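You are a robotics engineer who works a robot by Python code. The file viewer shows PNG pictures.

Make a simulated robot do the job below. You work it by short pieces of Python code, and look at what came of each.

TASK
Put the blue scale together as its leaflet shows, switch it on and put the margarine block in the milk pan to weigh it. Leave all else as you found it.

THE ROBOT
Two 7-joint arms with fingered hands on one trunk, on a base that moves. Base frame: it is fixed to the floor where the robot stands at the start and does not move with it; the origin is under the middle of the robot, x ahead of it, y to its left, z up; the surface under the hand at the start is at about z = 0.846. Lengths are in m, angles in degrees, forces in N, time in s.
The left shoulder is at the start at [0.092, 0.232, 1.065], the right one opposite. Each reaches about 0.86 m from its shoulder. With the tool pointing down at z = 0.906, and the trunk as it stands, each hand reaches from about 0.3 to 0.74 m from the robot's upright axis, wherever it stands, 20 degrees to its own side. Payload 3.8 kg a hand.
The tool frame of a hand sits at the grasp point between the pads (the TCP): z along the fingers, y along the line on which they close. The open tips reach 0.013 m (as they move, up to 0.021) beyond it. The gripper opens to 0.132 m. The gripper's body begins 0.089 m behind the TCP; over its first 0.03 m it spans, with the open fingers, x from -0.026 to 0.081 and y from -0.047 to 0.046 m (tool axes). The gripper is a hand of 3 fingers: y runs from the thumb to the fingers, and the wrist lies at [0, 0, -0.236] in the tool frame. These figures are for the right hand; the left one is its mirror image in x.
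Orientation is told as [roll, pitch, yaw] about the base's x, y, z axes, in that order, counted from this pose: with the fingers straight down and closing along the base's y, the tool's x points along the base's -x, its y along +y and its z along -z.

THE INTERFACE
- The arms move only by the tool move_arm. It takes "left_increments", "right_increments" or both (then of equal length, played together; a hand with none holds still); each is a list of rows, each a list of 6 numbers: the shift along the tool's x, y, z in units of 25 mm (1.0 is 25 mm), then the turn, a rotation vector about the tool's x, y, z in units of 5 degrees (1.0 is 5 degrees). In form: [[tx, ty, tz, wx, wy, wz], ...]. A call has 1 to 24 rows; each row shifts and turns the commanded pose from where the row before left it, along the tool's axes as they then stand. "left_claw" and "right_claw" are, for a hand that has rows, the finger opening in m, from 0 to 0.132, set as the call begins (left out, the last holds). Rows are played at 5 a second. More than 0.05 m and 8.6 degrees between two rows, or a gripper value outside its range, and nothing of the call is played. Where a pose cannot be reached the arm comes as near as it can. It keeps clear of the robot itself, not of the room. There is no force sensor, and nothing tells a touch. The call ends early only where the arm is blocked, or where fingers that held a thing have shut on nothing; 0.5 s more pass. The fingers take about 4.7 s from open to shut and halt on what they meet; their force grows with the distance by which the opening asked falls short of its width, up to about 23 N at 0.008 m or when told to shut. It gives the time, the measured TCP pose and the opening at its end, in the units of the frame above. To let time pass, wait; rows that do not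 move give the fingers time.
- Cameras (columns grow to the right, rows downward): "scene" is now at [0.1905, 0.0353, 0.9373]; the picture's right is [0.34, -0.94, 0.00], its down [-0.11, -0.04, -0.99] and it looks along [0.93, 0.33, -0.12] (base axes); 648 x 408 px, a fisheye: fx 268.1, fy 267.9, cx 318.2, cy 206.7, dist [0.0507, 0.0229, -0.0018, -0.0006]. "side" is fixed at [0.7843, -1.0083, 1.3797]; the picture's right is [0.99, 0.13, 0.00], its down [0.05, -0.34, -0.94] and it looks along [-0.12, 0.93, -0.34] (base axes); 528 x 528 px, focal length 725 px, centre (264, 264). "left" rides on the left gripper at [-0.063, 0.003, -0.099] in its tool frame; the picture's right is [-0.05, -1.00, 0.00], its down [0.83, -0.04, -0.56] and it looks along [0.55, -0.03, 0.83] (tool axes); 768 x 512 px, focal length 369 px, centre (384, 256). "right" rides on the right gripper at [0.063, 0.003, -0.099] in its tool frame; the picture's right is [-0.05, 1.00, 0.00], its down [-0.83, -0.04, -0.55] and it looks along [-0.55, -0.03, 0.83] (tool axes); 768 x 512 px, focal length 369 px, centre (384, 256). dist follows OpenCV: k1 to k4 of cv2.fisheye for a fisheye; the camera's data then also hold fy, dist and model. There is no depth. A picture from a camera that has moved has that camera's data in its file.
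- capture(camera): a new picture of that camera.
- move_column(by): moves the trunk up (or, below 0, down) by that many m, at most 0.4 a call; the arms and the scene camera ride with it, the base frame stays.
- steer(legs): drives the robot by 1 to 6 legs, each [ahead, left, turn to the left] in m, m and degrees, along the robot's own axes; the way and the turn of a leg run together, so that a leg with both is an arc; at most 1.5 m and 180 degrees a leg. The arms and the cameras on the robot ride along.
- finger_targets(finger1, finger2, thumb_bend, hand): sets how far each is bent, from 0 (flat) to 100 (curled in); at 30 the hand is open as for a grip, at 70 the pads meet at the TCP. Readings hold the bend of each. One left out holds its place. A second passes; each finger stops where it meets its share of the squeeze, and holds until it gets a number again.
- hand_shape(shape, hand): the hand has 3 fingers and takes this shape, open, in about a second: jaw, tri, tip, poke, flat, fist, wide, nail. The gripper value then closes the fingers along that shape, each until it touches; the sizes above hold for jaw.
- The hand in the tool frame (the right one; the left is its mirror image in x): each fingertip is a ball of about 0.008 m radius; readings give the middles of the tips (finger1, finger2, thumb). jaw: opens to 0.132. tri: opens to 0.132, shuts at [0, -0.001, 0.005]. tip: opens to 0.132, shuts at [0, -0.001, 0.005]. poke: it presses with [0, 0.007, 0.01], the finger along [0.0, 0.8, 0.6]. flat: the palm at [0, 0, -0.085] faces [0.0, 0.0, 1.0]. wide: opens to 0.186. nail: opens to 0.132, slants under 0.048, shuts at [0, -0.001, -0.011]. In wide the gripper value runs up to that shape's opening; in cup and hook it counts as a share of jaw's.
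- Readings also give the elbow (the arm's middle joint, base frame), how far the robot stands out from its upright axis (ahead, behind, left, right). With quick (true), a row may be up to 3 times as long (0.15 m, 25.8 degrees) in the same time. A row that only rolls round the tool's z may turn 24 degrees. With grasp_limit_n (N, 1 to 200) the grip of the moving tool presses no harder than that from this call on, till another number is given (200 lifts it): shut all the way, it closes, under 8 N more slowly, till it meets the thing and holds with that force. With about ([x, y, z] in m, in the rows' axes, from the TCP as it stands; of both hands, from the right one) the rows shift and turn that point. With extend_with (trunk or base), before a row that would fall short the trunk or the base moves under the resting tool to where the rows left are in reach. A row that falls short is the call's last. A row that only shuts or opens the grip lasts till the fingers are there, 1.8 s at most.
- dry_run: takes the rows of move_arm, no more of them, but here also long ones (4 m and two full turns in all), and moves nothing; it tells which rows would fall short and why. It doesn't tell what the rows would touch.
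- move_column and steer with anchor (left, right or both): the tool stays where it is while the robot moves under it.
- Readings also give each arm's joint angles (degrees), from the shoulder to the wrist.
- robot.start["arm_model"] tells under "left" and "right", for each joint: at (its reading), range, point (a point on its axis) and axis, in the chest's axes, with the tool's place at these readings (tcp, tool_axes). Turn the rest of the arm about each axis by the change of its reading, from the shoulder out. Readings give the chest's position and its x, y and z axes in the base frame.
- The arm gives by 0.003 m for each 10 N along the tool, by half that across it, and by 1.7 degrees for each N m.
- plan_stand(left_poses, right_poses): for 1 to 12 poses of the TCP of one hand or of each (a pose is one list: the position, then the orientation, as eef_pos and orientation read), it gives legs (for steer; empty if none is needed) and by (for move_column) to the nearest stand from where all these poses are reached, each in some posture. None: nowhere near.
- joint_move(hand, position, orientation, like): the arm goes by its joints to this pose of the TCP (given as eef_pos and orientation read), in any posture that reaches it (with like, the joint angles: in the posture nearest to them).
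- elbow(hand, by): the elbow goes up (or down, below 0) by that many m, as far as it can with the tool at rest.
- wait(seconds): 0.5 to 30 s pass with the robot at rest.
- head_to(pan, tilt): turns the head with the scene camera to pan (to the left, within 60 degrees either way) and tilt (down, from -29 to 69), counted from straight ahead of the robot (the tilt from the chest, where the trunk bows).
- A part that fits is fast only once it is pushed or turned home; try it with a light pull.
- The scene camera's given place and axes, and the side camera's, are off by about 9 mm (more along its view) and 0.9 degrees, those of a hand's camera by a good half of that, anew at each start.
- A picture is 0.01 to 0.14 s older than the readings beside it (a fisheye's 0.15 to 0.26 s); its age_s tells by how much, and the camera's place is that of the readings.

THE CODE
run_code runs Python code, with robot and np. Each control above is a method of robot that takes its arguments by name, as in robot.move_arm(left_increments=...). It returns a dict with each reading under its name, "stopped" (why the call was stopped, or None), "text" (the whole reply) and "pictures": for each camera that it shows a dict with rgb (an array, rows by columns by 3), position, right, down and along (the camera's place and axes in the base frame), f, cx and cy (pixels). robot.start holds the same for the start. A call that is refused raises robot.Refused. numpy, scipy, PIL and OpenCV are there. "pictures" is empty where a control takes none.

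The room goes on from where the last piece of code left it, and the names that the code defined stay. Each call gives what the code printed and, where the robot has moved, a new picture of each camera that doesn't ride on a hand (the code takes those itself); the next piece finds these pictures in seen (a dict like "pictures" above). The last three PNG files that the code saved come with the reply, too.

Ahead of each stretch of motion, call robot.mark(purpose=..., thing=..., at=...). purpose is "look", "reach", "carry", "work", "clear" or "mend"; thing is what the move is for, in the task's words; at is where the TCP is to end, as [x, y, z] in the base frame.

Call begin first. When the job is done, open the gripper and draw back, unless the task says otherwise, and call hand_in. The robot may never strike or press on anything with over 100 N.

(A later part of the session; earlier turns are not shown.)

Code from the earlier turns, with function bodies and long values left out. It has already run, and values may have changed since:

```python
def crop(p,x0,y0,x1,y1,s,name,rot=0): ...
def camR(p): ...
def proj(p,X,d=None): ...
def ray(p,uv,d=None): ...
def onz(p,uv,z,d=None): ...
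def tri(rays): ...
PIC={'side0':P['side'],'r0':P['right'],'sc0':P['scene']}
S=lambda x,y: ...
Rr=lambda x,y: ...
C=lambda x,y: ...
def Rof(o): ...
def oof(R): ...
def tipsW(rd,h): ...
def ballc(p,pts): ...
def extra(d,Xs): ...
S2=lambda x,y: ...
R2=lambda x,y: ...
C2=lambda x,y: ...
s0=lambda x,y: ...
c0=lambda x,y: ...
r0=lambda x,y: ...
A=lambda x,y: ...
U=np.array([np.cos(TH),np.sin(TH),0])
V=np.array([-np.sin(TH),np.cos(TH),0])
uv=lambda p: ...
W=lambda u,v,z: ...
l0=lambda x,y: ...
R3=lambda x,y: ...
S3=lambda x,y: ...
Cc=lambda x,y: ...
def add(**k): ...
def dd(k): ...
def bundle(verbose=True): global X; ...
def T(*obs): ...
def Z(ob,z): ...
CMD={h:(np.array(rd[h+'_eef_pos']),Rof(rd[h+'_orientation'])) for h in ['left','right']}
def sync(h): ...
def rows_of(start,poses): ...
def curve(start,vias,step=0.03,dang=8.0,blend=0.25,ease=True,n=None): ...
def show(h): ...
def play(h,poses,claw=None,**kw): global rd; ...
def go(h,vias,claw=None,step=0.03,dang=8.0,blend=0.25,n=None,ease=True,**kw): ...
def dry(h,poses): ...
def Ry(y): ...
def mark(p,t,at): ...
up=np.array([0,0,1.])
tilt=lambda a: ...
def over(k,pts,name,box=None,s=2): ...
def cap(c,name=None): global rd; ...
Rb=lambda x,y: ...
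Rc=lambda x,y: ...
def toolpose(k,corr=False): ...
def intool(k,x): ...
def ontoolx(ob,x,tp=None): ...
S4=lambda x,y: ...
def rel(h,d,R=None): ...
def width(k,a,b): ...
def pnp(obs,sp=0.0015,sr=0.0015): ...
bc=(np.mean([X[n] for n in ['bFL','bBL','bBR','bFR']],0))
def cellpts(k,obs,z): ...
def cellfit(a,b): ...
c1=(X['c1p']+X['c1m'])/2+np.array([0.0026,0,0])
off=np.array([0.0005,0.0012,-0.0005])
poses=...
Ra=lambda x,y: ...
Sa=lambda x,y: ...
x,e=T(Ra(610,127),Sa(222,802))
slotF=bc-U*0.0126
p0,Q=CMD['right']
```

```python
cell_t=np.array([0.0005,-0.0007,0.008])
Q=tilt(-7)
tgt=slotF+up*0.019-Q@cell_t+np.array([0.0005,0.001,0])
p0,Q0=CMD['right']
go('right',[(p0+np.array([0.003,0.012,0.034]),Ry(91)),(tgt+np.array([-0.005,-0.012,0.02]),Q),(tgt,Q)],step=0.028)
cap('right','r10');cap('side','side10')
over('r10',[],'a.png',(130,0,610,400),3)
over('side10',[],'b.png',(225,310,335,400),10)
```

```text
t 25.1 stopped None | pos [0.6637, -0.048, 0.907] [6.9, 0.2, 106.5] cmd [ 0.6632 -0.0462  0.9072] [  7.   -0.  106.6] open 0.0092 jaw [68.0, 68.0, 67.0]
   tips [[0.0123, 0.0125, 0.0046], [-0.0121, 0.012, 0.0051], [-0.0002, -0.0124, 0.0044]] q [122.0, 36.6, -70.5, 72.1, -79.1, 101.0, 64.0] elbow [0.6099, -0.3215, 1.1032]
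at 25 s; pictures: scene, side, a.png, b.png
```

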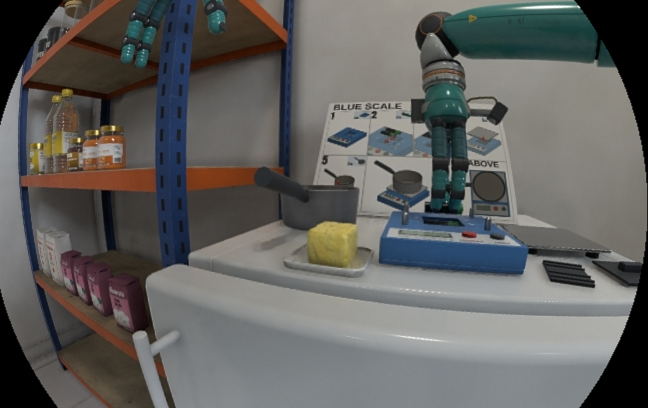

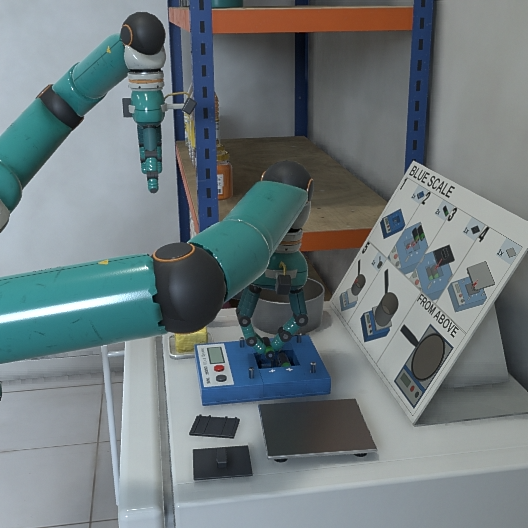

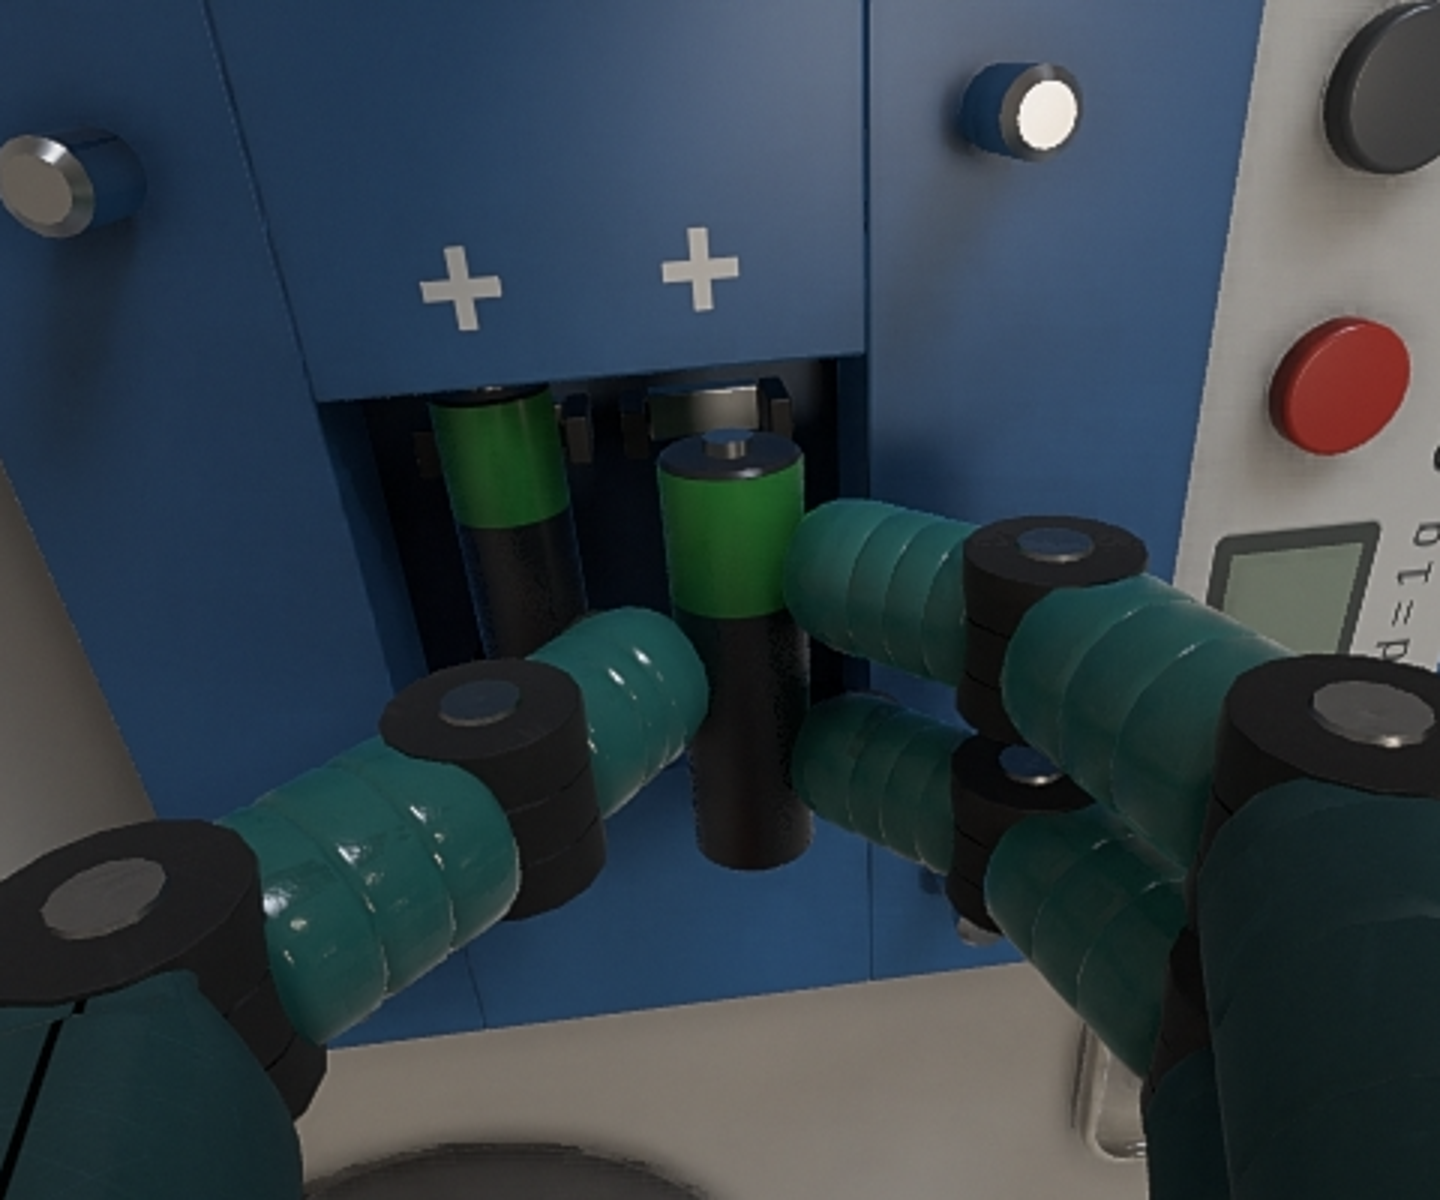

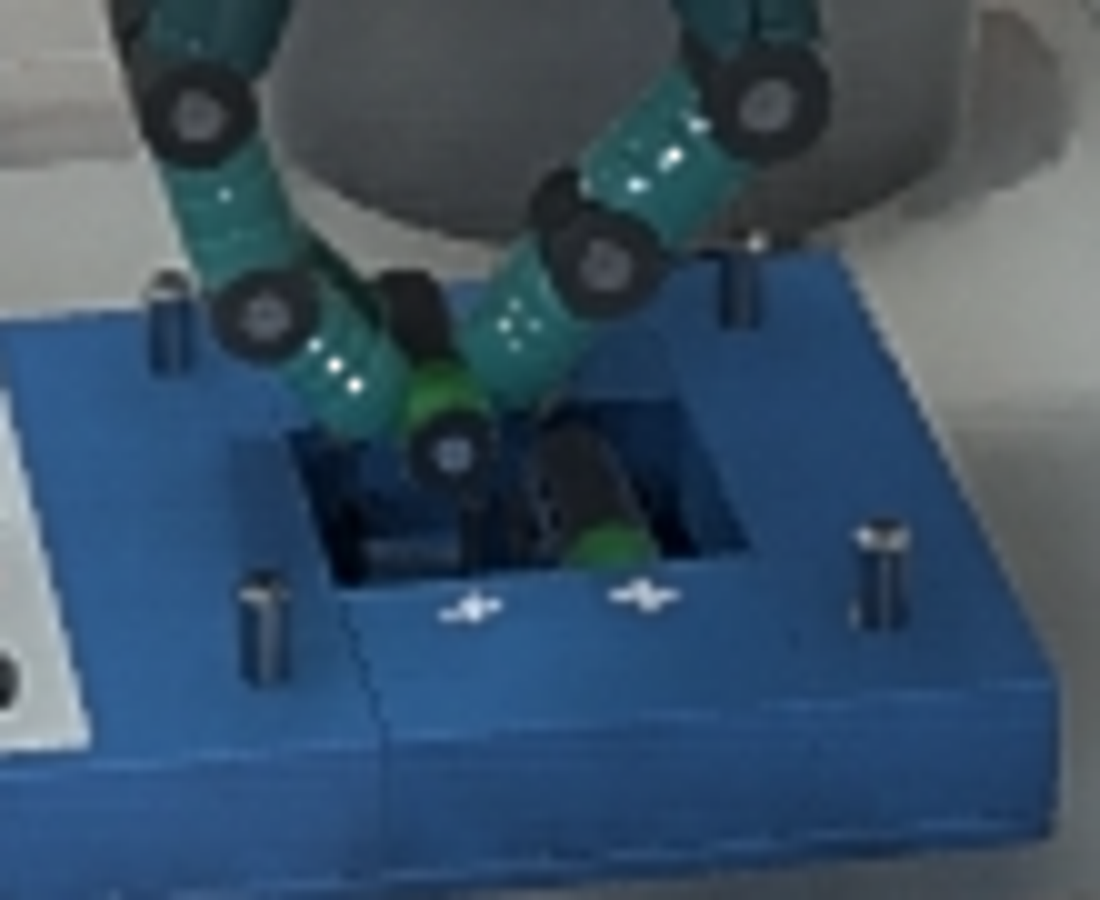

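```python
Ra=lambda x,y:('r10',(130+x/3,y/3)); Sa=lambda x,y:('side10',(225+x/10,310+y/10))
B=lambda u,v,z:bc+W(u,v,z)/1000
pnp([('pBR',Ra(35,188)),('pFR',Ra(1047,114)),('plus2',Ra(460.5,289)),('plus1',Ra(700,269)),('bBR',Ra(316,402)),('bFR',Ra(865,353)),('red',Ra(1348,386)),(B(-30.6,71.8,0),Ra(872,980)),(B(30.6,71.8,0),Ra(484,1029))])
tp=toolpose('r10',True);print(tp[0]-CMD['right'][0],oof(tp[1]))
cellpts('r10',[Ra(730,454),Ra(755,837),Ra(728,437)],8.0)
x,e=T(Ra(728,437),Sa(453,454));print(uv(x-bc)*1000,e)
for z in [0,-1,-2,-3]: print(z,uv(Z(Ra(477,407),bc[2]+z/1000)-bc)*1000,uv(Z(Ra(500,528),bc[2]+z/1000)-bc)*1000)
x,e=T(Ra(500,528),Sa(608,521));print(uv(x-bc)*1000,e)
for z in [-8,-9,-10]: print(z,uv(Z(Ra((429+551)/2,397),bc[2]+z/1000)-bc)*1000)
```

```text
r10 [ 1.6687  0.6759 -0.401 ] [-0.0584 -0.0446  0.0824] [0.  0.6 0.4 0.4 0.2 0.8 1.8 1.4 1.5]
[-0.0011  0.     -0.    ] [  7.0414   0.1795 106.458 ]
tool [24.0032 -0.6663  8.    ] bay [-12.9768 -22.3822  19.0546]
tool [-24.087   -0.9551   8.    ] bay [-12.6549  25.7074  18.8685]
tool [25.7159 -0.7444  8.    ] bay [-12.9005 -24.095   19.0504]
[-12.9868 -24.1149  19.2056] [0.3, 0.1]
0 [ 13.6558 -24.2799   0.    ] [ 13.7171 -10.0612   0.    ]
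-1 [ 13.8033 -24.0265  -1.    ] [13.8652 -9.6976 -1.    ]
-2 [ 13.9509 -23.7732  -2.    ] [14.0132 -9.334  -2.    ]
-3 [ 14.0985 -23.5198  -3.    ] [14.1613 -8.9704 -3.    ]
[13.2388 -9.4144 -1.5871] [2.0, 0.5]
-8 [ 13.1093 -23.2732  -8.    ]
-9 [ 13.2443 -23.0273  -9.    ]
-10 [ 13.3792 -22.7814 -10.    ]
at 25 s; pictures: none, as the robot has not moved
```

```python
p0,Q=CMD['right']
d_=-V*0.0011+U*0.0005
play('right',[(p0+d_*0.8-up*0.003,Q),(p0+d_-up*0.0105,Q),(p0+d_-up*0.0155,Q)])
play('right',[CMD['right']],claw=0.017)
cap('right','r11');cap('side','side11')
over('r11',[],'a.png',(110,0,590,400),3)
over('side11',[],'b.png',(225,310,335,400),10)
```

```text
t 26.0 stopped None | pos [0.6636, -0.0504, 0.8922] [6.9, 0.2, 106.5] cmd [ 0.664  -0.0471  0.8917] [  7.   -0.  106.6] open 0.0092 jaw [68.0, 68.0, 67.0]
   tips [[0.0123, 0.0125, 0.0046], [-0.0121, 0.012, 0.0051], [-0.0002, -0.0124, 0.0044]] q [120.5, 36.9, -71.0, 73.2, -79.9, 99.6, 64.2] elbow [0.6115, -0.3241, 1.0918]
t 27.0 stopped None | pos [0.6639, -0.0502, 0.8927] [6.9, 0.2, 106.5] cmd [ 0.664  -0.0471  0.8917] [  7.   -0.  106.6] open 0.0158 jaw [65.0, 65.0, 65.0]
   tips [[0.0108, 0.0166, 0.0053], [-0.0114, 0.0154, 0.0052], [0.0005, -0.0172, 0.004]] q [120.6, 36.9, -71.0, 73.2, -79.9, 99.6, 64.2] elbow [0.6115, -0.3241, 1.0918]
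at 27 s; pictures: scene, side, a.png, b.png
```

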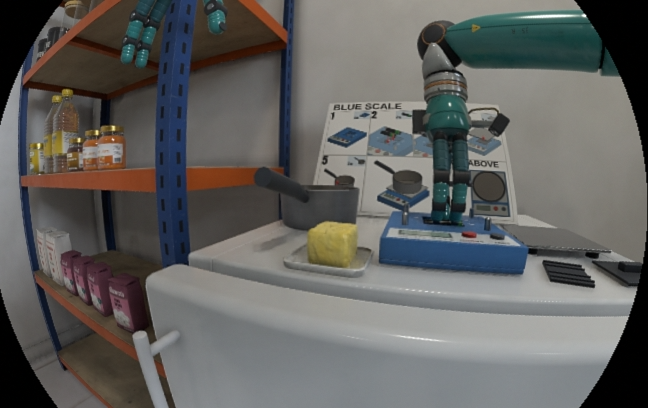

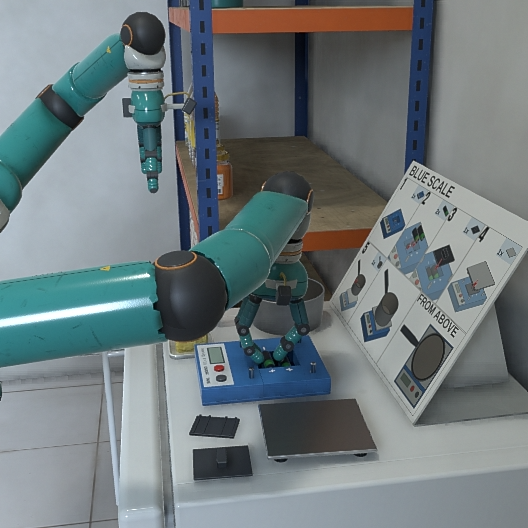

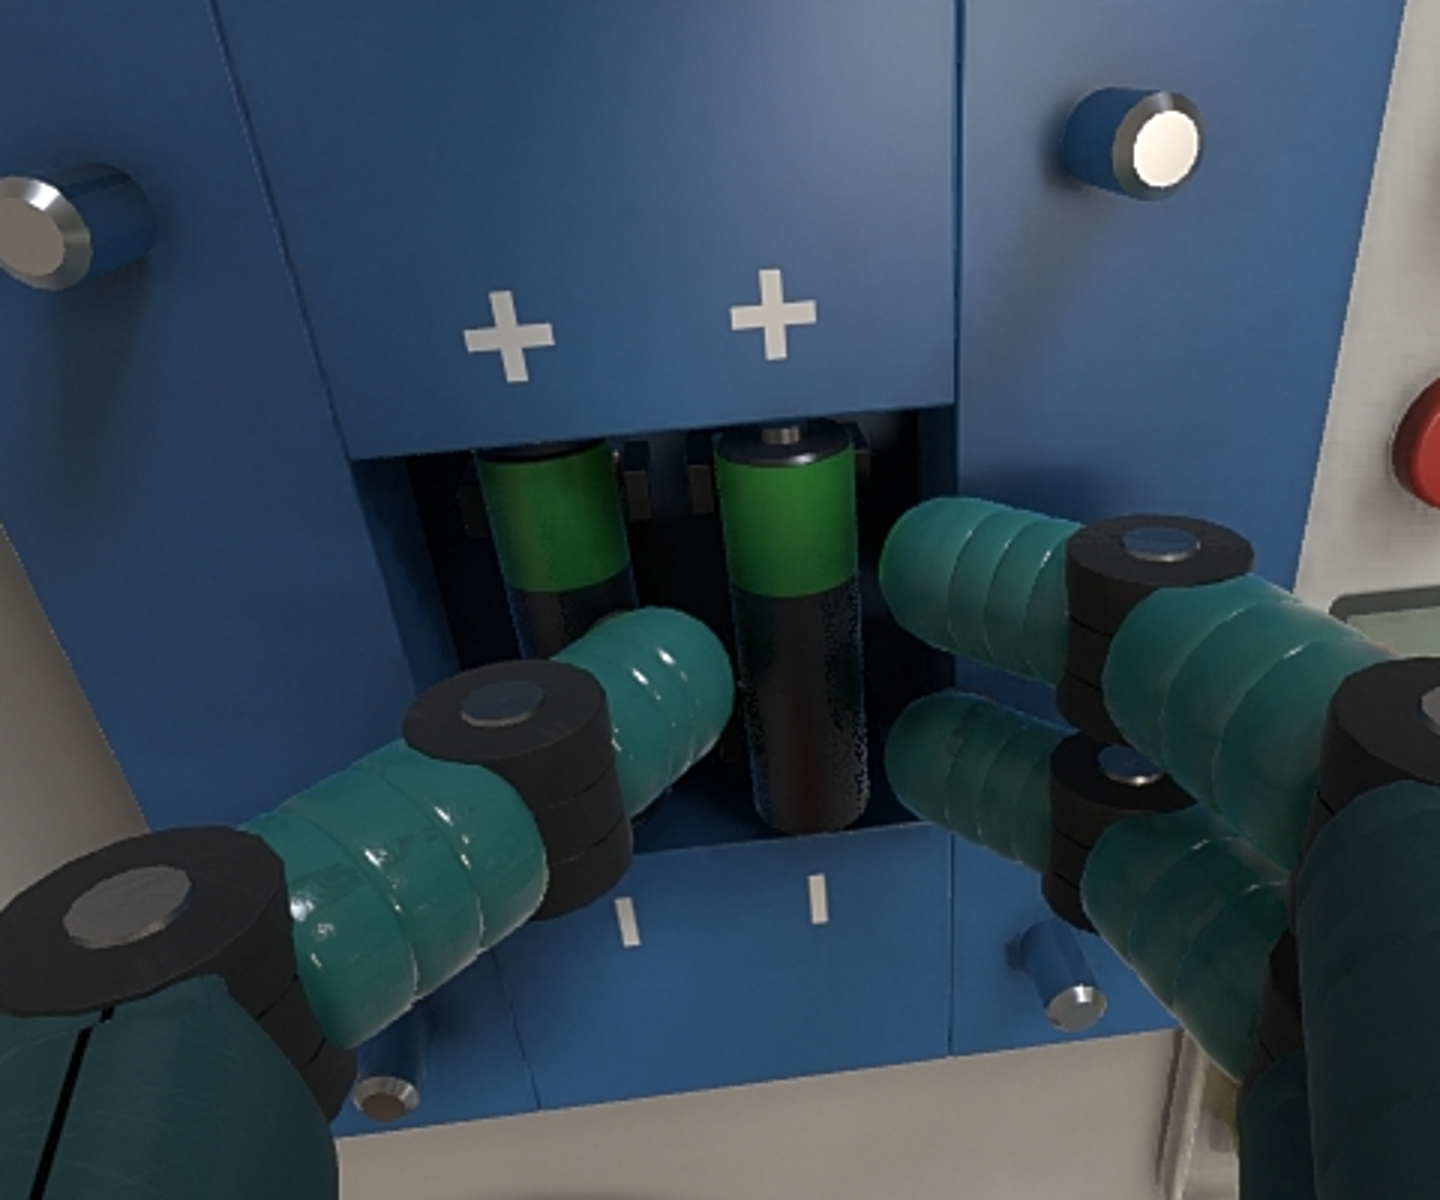

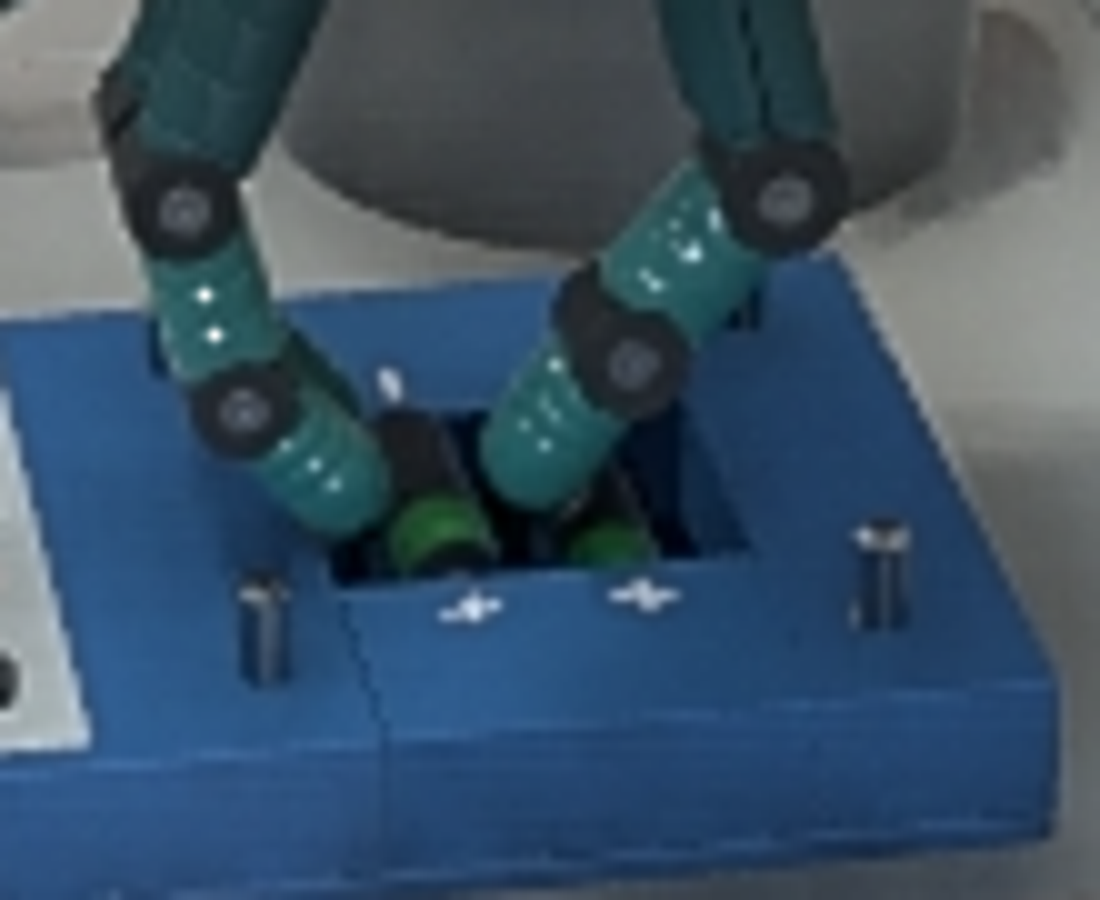

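```python
pp=np.array([0.6875,-0.0389,0.8813])-U*0.0243
mark('work','second battery',pp+up*0.006)
Q=Ry(106.6)
go('right',[(pp+up*0.0135,Q)],claw=0.0,n=3,grasp_limit_n=200)
go('right',[(pp+up*0.0005,Q)],step=0.005)
cap('right','r12');cap('side','side12')
over('r12',[],'a.png',(110,0,590,400),3)
# knob of the cover
Rc=lambda x,y:('r1',(170+x/4.5,y/4.5))
kn=[T(Rc(235,322),S2(520,945),Rr(136,411))[0],T(Rc(254,419),S2(652,937),Rr(152,438))[0],T(Rc(476,320),S2(515,765),Rr(232,390))[0],T(Rc(488,419),S2(640,755),Rr(247,418))[0]]
cc=np.mean([X[n] for n in ['cFL','cBL','cBR','cFR']],0)
print(np.array(kn),np.mean(kn,0),cc)
for a,b in [('cFR','cBR'),('cFL','cBL'),('cFL','cFR'),('cBL','cBR'),('plFR','plBR'),('plFL','plBL'),('plFL','plFR'),('plBL','plBR')]: d_=X[b]-X[a];print(a,b,np.degrees(np.arctan2(d_[1],d_[0]))%90,np.linalg.norm(d_))
```

```text
t 28.1 stopped None | pos [0.6631, -0.0477, 0.8959] [0.3, 0.2, 106.3] cmd [ 0.6642 -0.0458  0.8948] [  0.    0.  106.6] open 0.0004 jaw [71.0, 71.0, 71.0]
   tips [[0.0119, 0.0074, 0.0051], [-0.0125, 0.0065, 0.0051], [0.0002, -0.0054, 0.0031]] q [121.0, 39.4, -71.4, 80.9, -84.2, 96.2, 68.8] elbow [0.6105, -0.3362, 1.0998]
t 29.6 stopped None | pos [0.6635, -0.0484, 0.8885] [0.3, -0.2, 106.5] cmd [ 0.6642 -0.0458  0.8818] [  0.    0.  106.6] open 0.0004 jaw [71.0, 72.0, 71.0]
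   tips [[0.0116, 0.0051, 0.0037], [-0.0128, 0.0043, 0.0047], [0.0004, -0.0021, 0.0022]] q [120.2, 39.6, -71.5, 81.3, -84.5, 95.5, 68.7] elbow [0.6117, -0.3361, 1.0946]
[[ 0.6319 -0.29    0.8667]
 [ 0.6425 -0.288   0.8667]
 [ 0.6258 -0.2624  0.8657]
 [ 0.6363 -0.2603  0.8659]] [ 0.6341 -0.2752  0.8662] [ 0.6342 -0.2748  0.8571]
cFR cBR 13.531182034517371 0.06892241709402669
cFL cBL 13.758280774884629 0.06875135022682644
cFL cFR 13.712792938755314 0.0600716844310643
cBL cBR 13.874943535709093 0.06034523069599372
plFR plBR 13.157755594401316 0.13329118967353998
plFL plBL 12.959049923443454 0.13357260717126296
plFL plFR 13.304596832345084 0.1219926258076649
plBL plBR 13.172873859375827 0.121529105495167
at 30 s; pictures: scene, side, a.png
```

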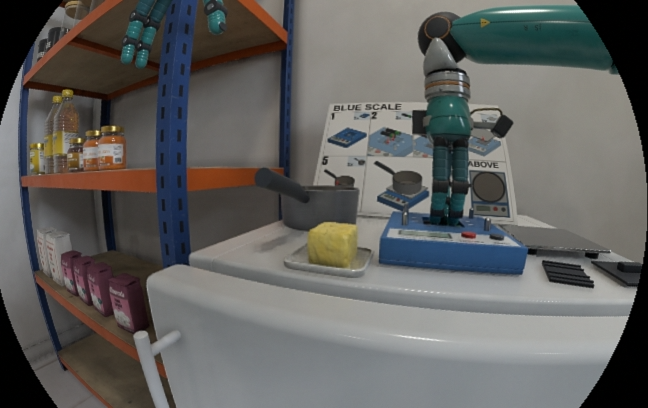

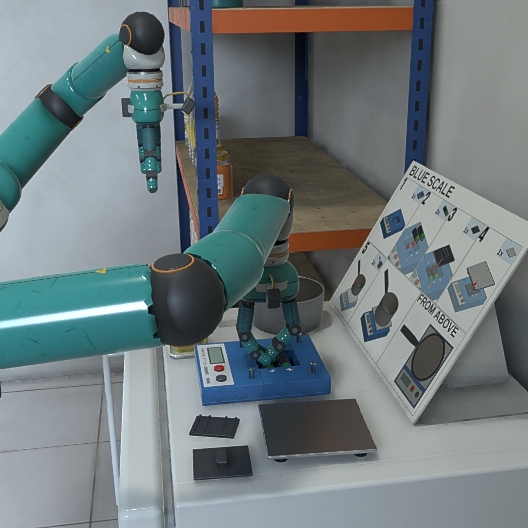

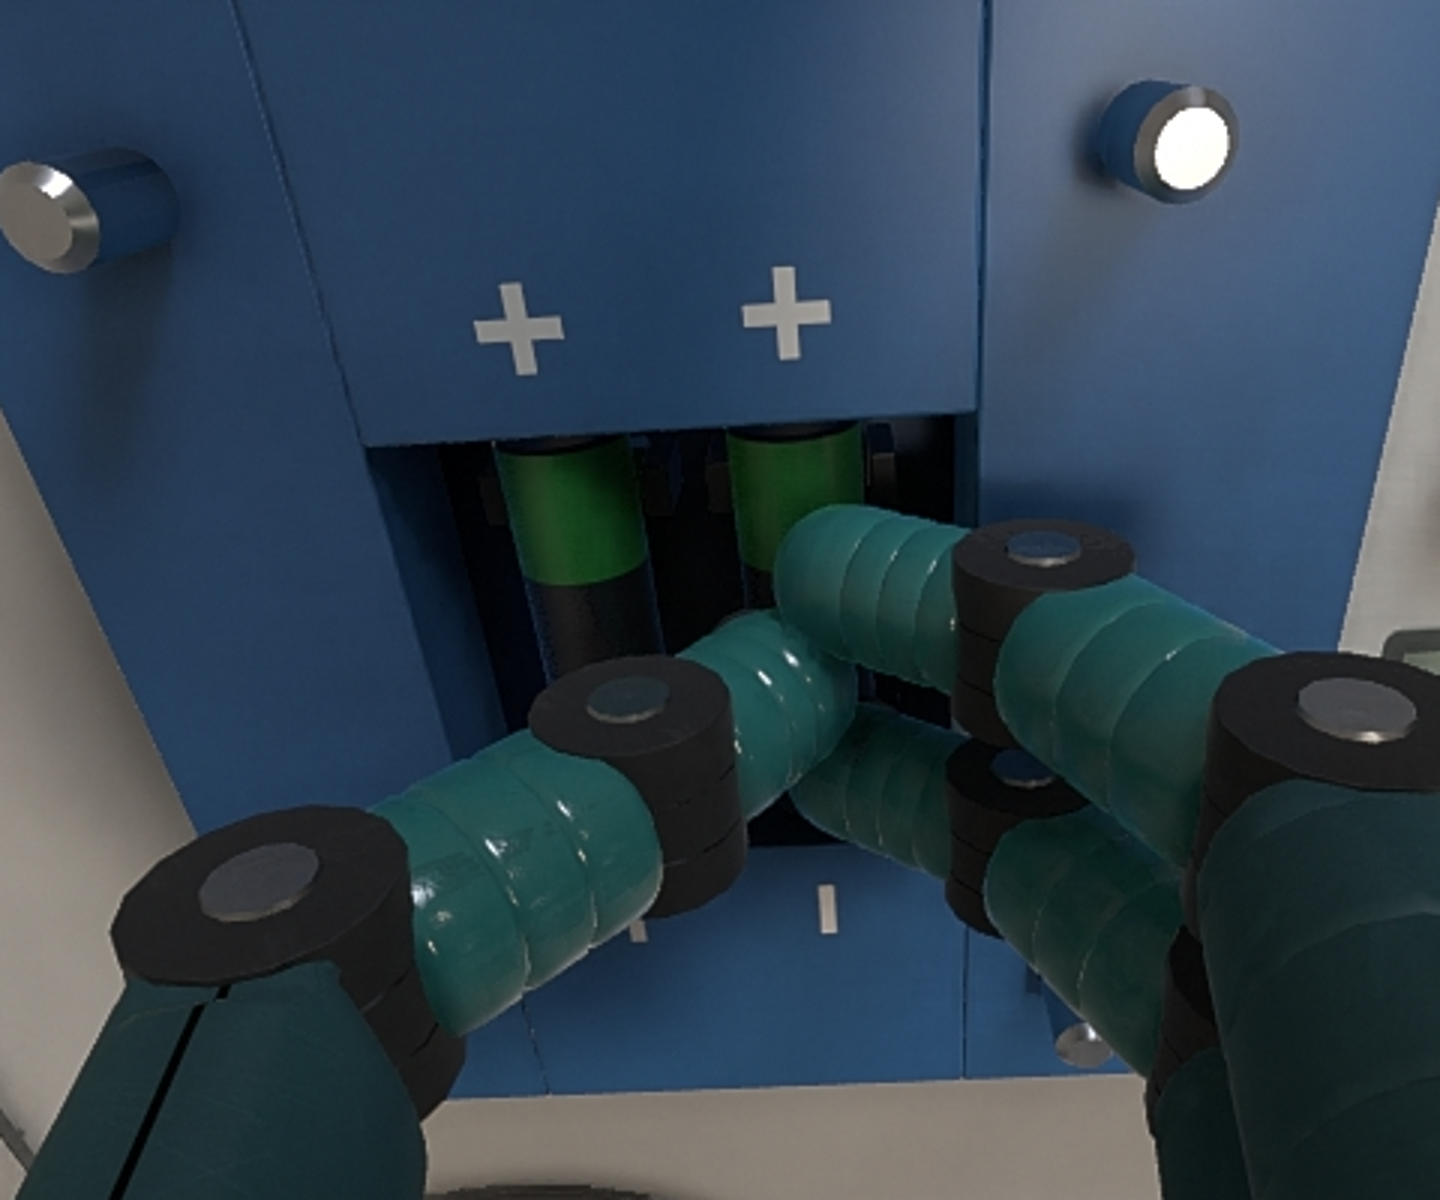

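```python
off=np.array([-0.0012,0.0008,0.0])
mark('reach','battery cover',cc+up*0.013)
p0,Q=CMD['right']
go('right',[(p0+up*0.044,Q),(cc+off+np.array([0.003,0.025,0.062]),Ry(103.7)),(cc+off+up*0.04,Ry(103.6))],step=0.032,blend=0.2,claw=0.018)
cap('right','r13');cap('side','side13')
over('r13',[X[n] for n in ['cFL','cBL','cBR','cFR','plFR','plFL','red','pFR']],'a.png')
over('side13',[],'b.png',(225,310,335,400),10)
```

```text
t 32.4 stopped None | pos [0.6345, -0.2762, 0.896] [-0.2, -0.2, 103.6] cmd [ 0.633  -0.274   0.8971] [  0.    0.  103.6] open 0.0167 jaw [64.0, 65.0, 65.0]
   tips [[0.0126, 0.0166, 0.0052], [-0.0128, 0.0164, 0.0051], [0.0, -0.0177, 0.0035]] q [110.2, 81.0, -65.4, 118.9, -77.7, 93.3, 67.5] elbow [0.5576, -0.5661, 1.1096]
at 32 s; pictures: scene, side, a.png, b.png
```

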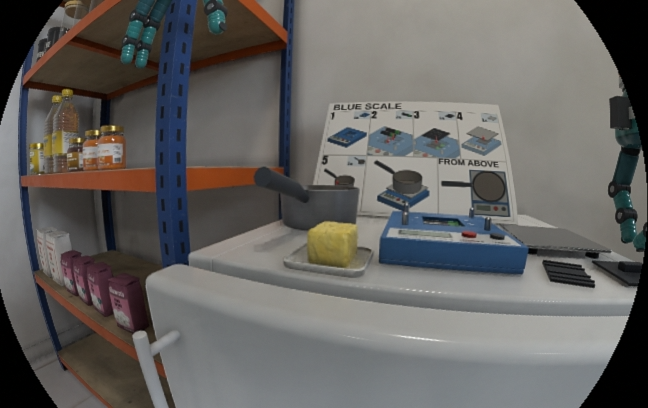

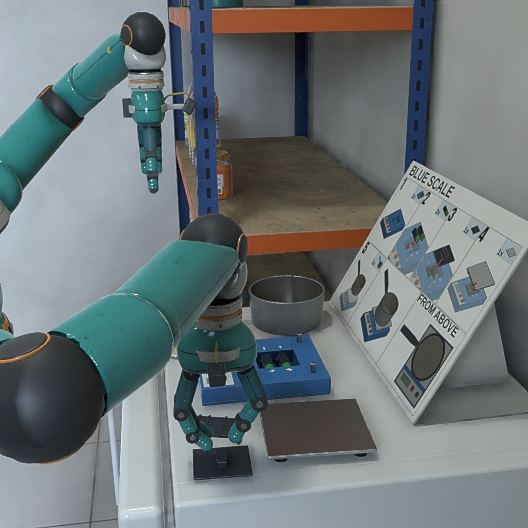

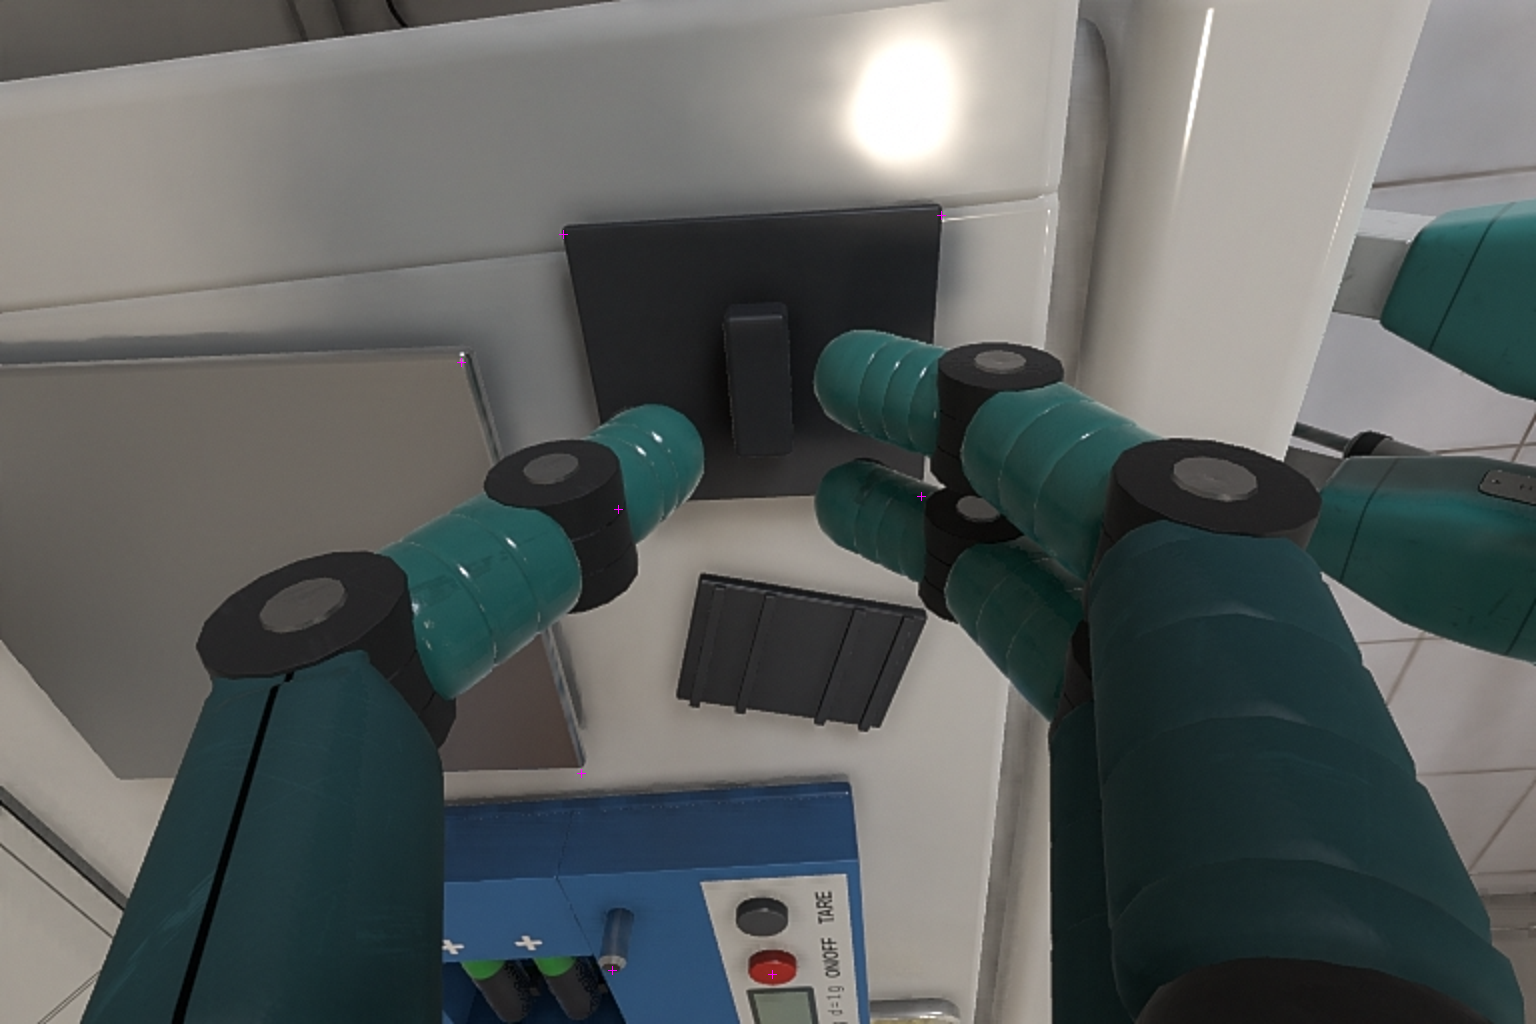

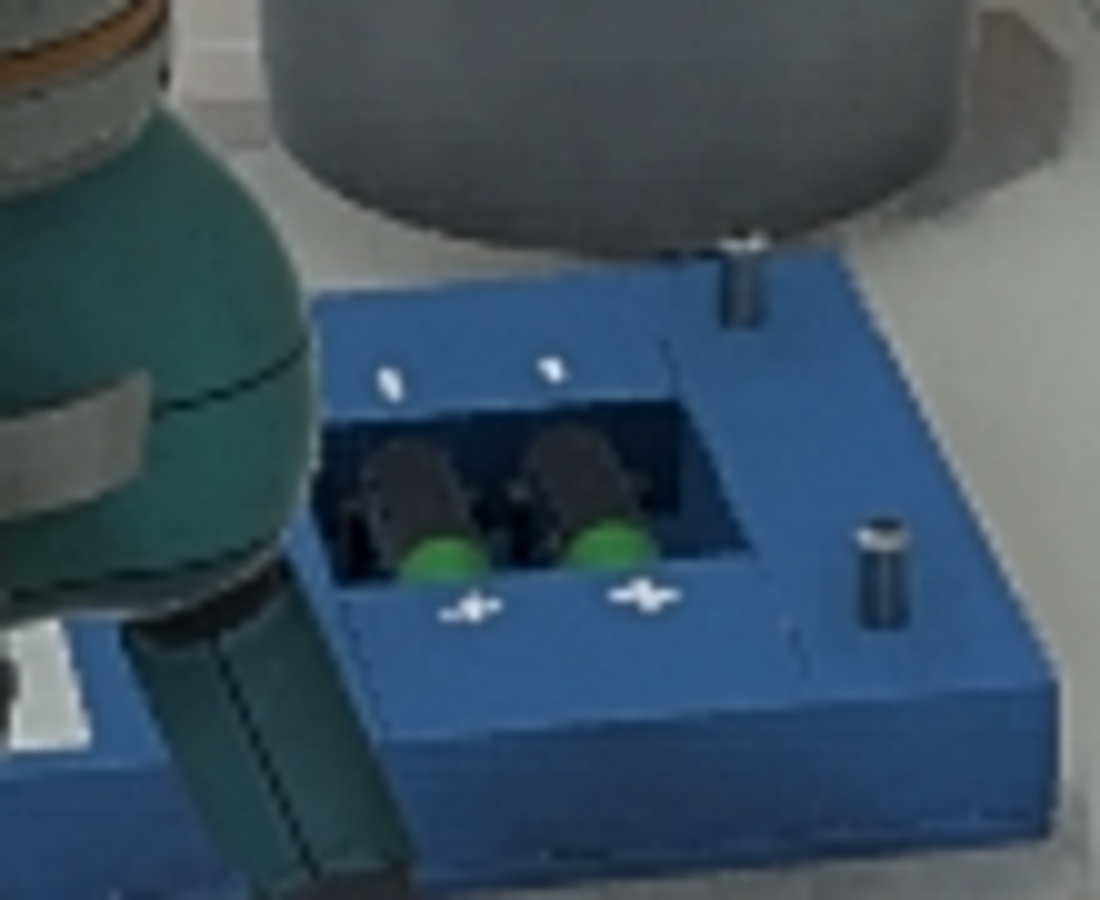

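```python
def bright(k,g=2.0): return {'rgb':(np.clip(PIC[k]['rgb']/255*g,0,1)**0.7*255).astype(np.uint8)}
Ra=lambda x,y:('r13',(x/2,y/2))
pnp([('cBR',Ra(563,231)),('cFR',Ra(941,208)),('plFR',Ra(465,355)),('plFL',Ra(583,767)),('plBL',Ra(117,779)),('red',Ra(772,970)),('pFR',Ra(612,967)),('tare',Ra(762,919)),('sFR',Ra(858,858))])
print(intool('r13',cc)*1000)
for ob in [Ra(724,319),Ra(787,316),Ra(737,457),Ra(792,454)]: print(intool('r13',Z(ob,0.8662))*1000)
crop(bright('r13'),270,90,490,270,6,'a.png')
```

```text
r13 [-0.2779  1.4941 -0.6129] [0.0496 0.102  0.0278] [1.3 0.5 1.5 0.7 0.8 0.2 1.  0.3 0.7]
[-0.9004 -0.4741 39.9747]
[13.9534 -6.2678 30.7996]
[13.9026  5.3176 30.8234]
[-15.125   -6.141   30.8447]
[-15.0082   5.1743  30.8678]
at 32 s; pictures: a.png
```

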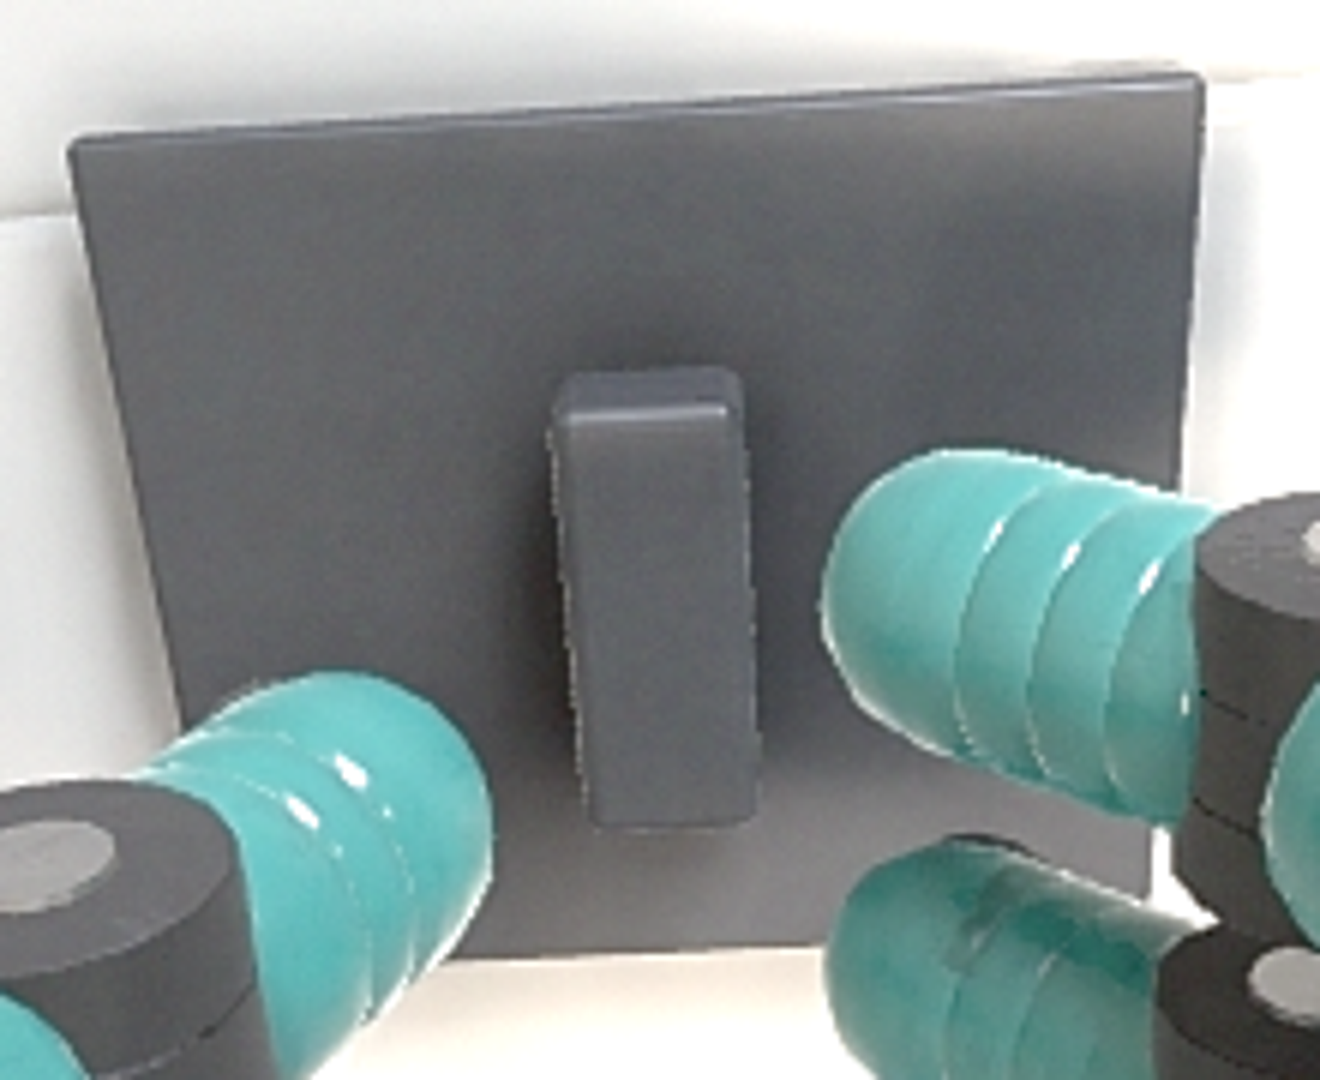

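```python
play('right',[rel('right',d) for d in [[-0.4,0,5],[-0.7,0,15],[-0.7,0,24],[-0.7,0,28.0]]])
play('right',[CMD['right']],claw=0.0,grasp_limit_n=10)
mark('carry','battery cover',bc+up*0.015)
p0,Q=CMD['right']
play('right',[(p0+up*z,Q) for z in [0.003,0.009,0.016]])
cap('right','r14');cap('side','side14')
crop(bright('r14',1.6),230,80,530,320,4.5,'a.png')
crop(bright('side14',1.3),175,415,275,490,12,'b.png')
```

```text
t 33.6 stopped None | pos [0.6317, -0.2743, 0.8696] [-0.1, 0.1, 103.7] cmd [ 0.6329 -0.2734  0.8691] [  0.    0.  103.6] open 0.0169 jaw [64.0, 65.0, 65.0]
   tips [[0.0127, 0.0173, 0.005], [-0.0128, 0.0164, 0.0051], [0.0, -0.0177, 0.0035]] q [107.2, 80.2, -66.4, 119.9, -80.8, 90.8, 68.3] elbow [0.5642, -0.565, 1.095]
t 34.9 stopped None | pos [0.6322, -0.2738, 0.8692] [-0.2, 0.0, 103.7] cmd [ 0.6329 -0.2734  0.8691] [  0.    0.  103.6] open 0.008 jaw [68.0, 68.0, 67.0]
   tips [[0.0118, 0.0106, 0.0047], [-0.0118, 0.0107, 0.004], [-0.0002, -0.0127, 0.0036]] q [107.2, 80.3, -66.4, 120.0, -80.9, 90.6, 68.3] elbow [0.5618, -0.5642, 1.0969]
t 35.9 stopped None | pos [0.6347, -0.2752, 0.8842] [0.0, -0.2, 103.5] cmd [ 0.6329 -0.2734  0.8851] [  0.    0.  103.6] open 0.0072 jaw [68.0, 68.0, 68.0]
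   tips [[0.0118, 0.0106, 0.0047], [-0.0118, 0.0107, 0.004], [-0.0002, -0.0127, 0.0036]] q [108.5, 80.5, -65.4, 119.3, -79.1, 92.3, 67.9] elbow [0.5645, -0.5682, 1.1025]
at 36 s; pictures: scene, side, a.png, b.png
```

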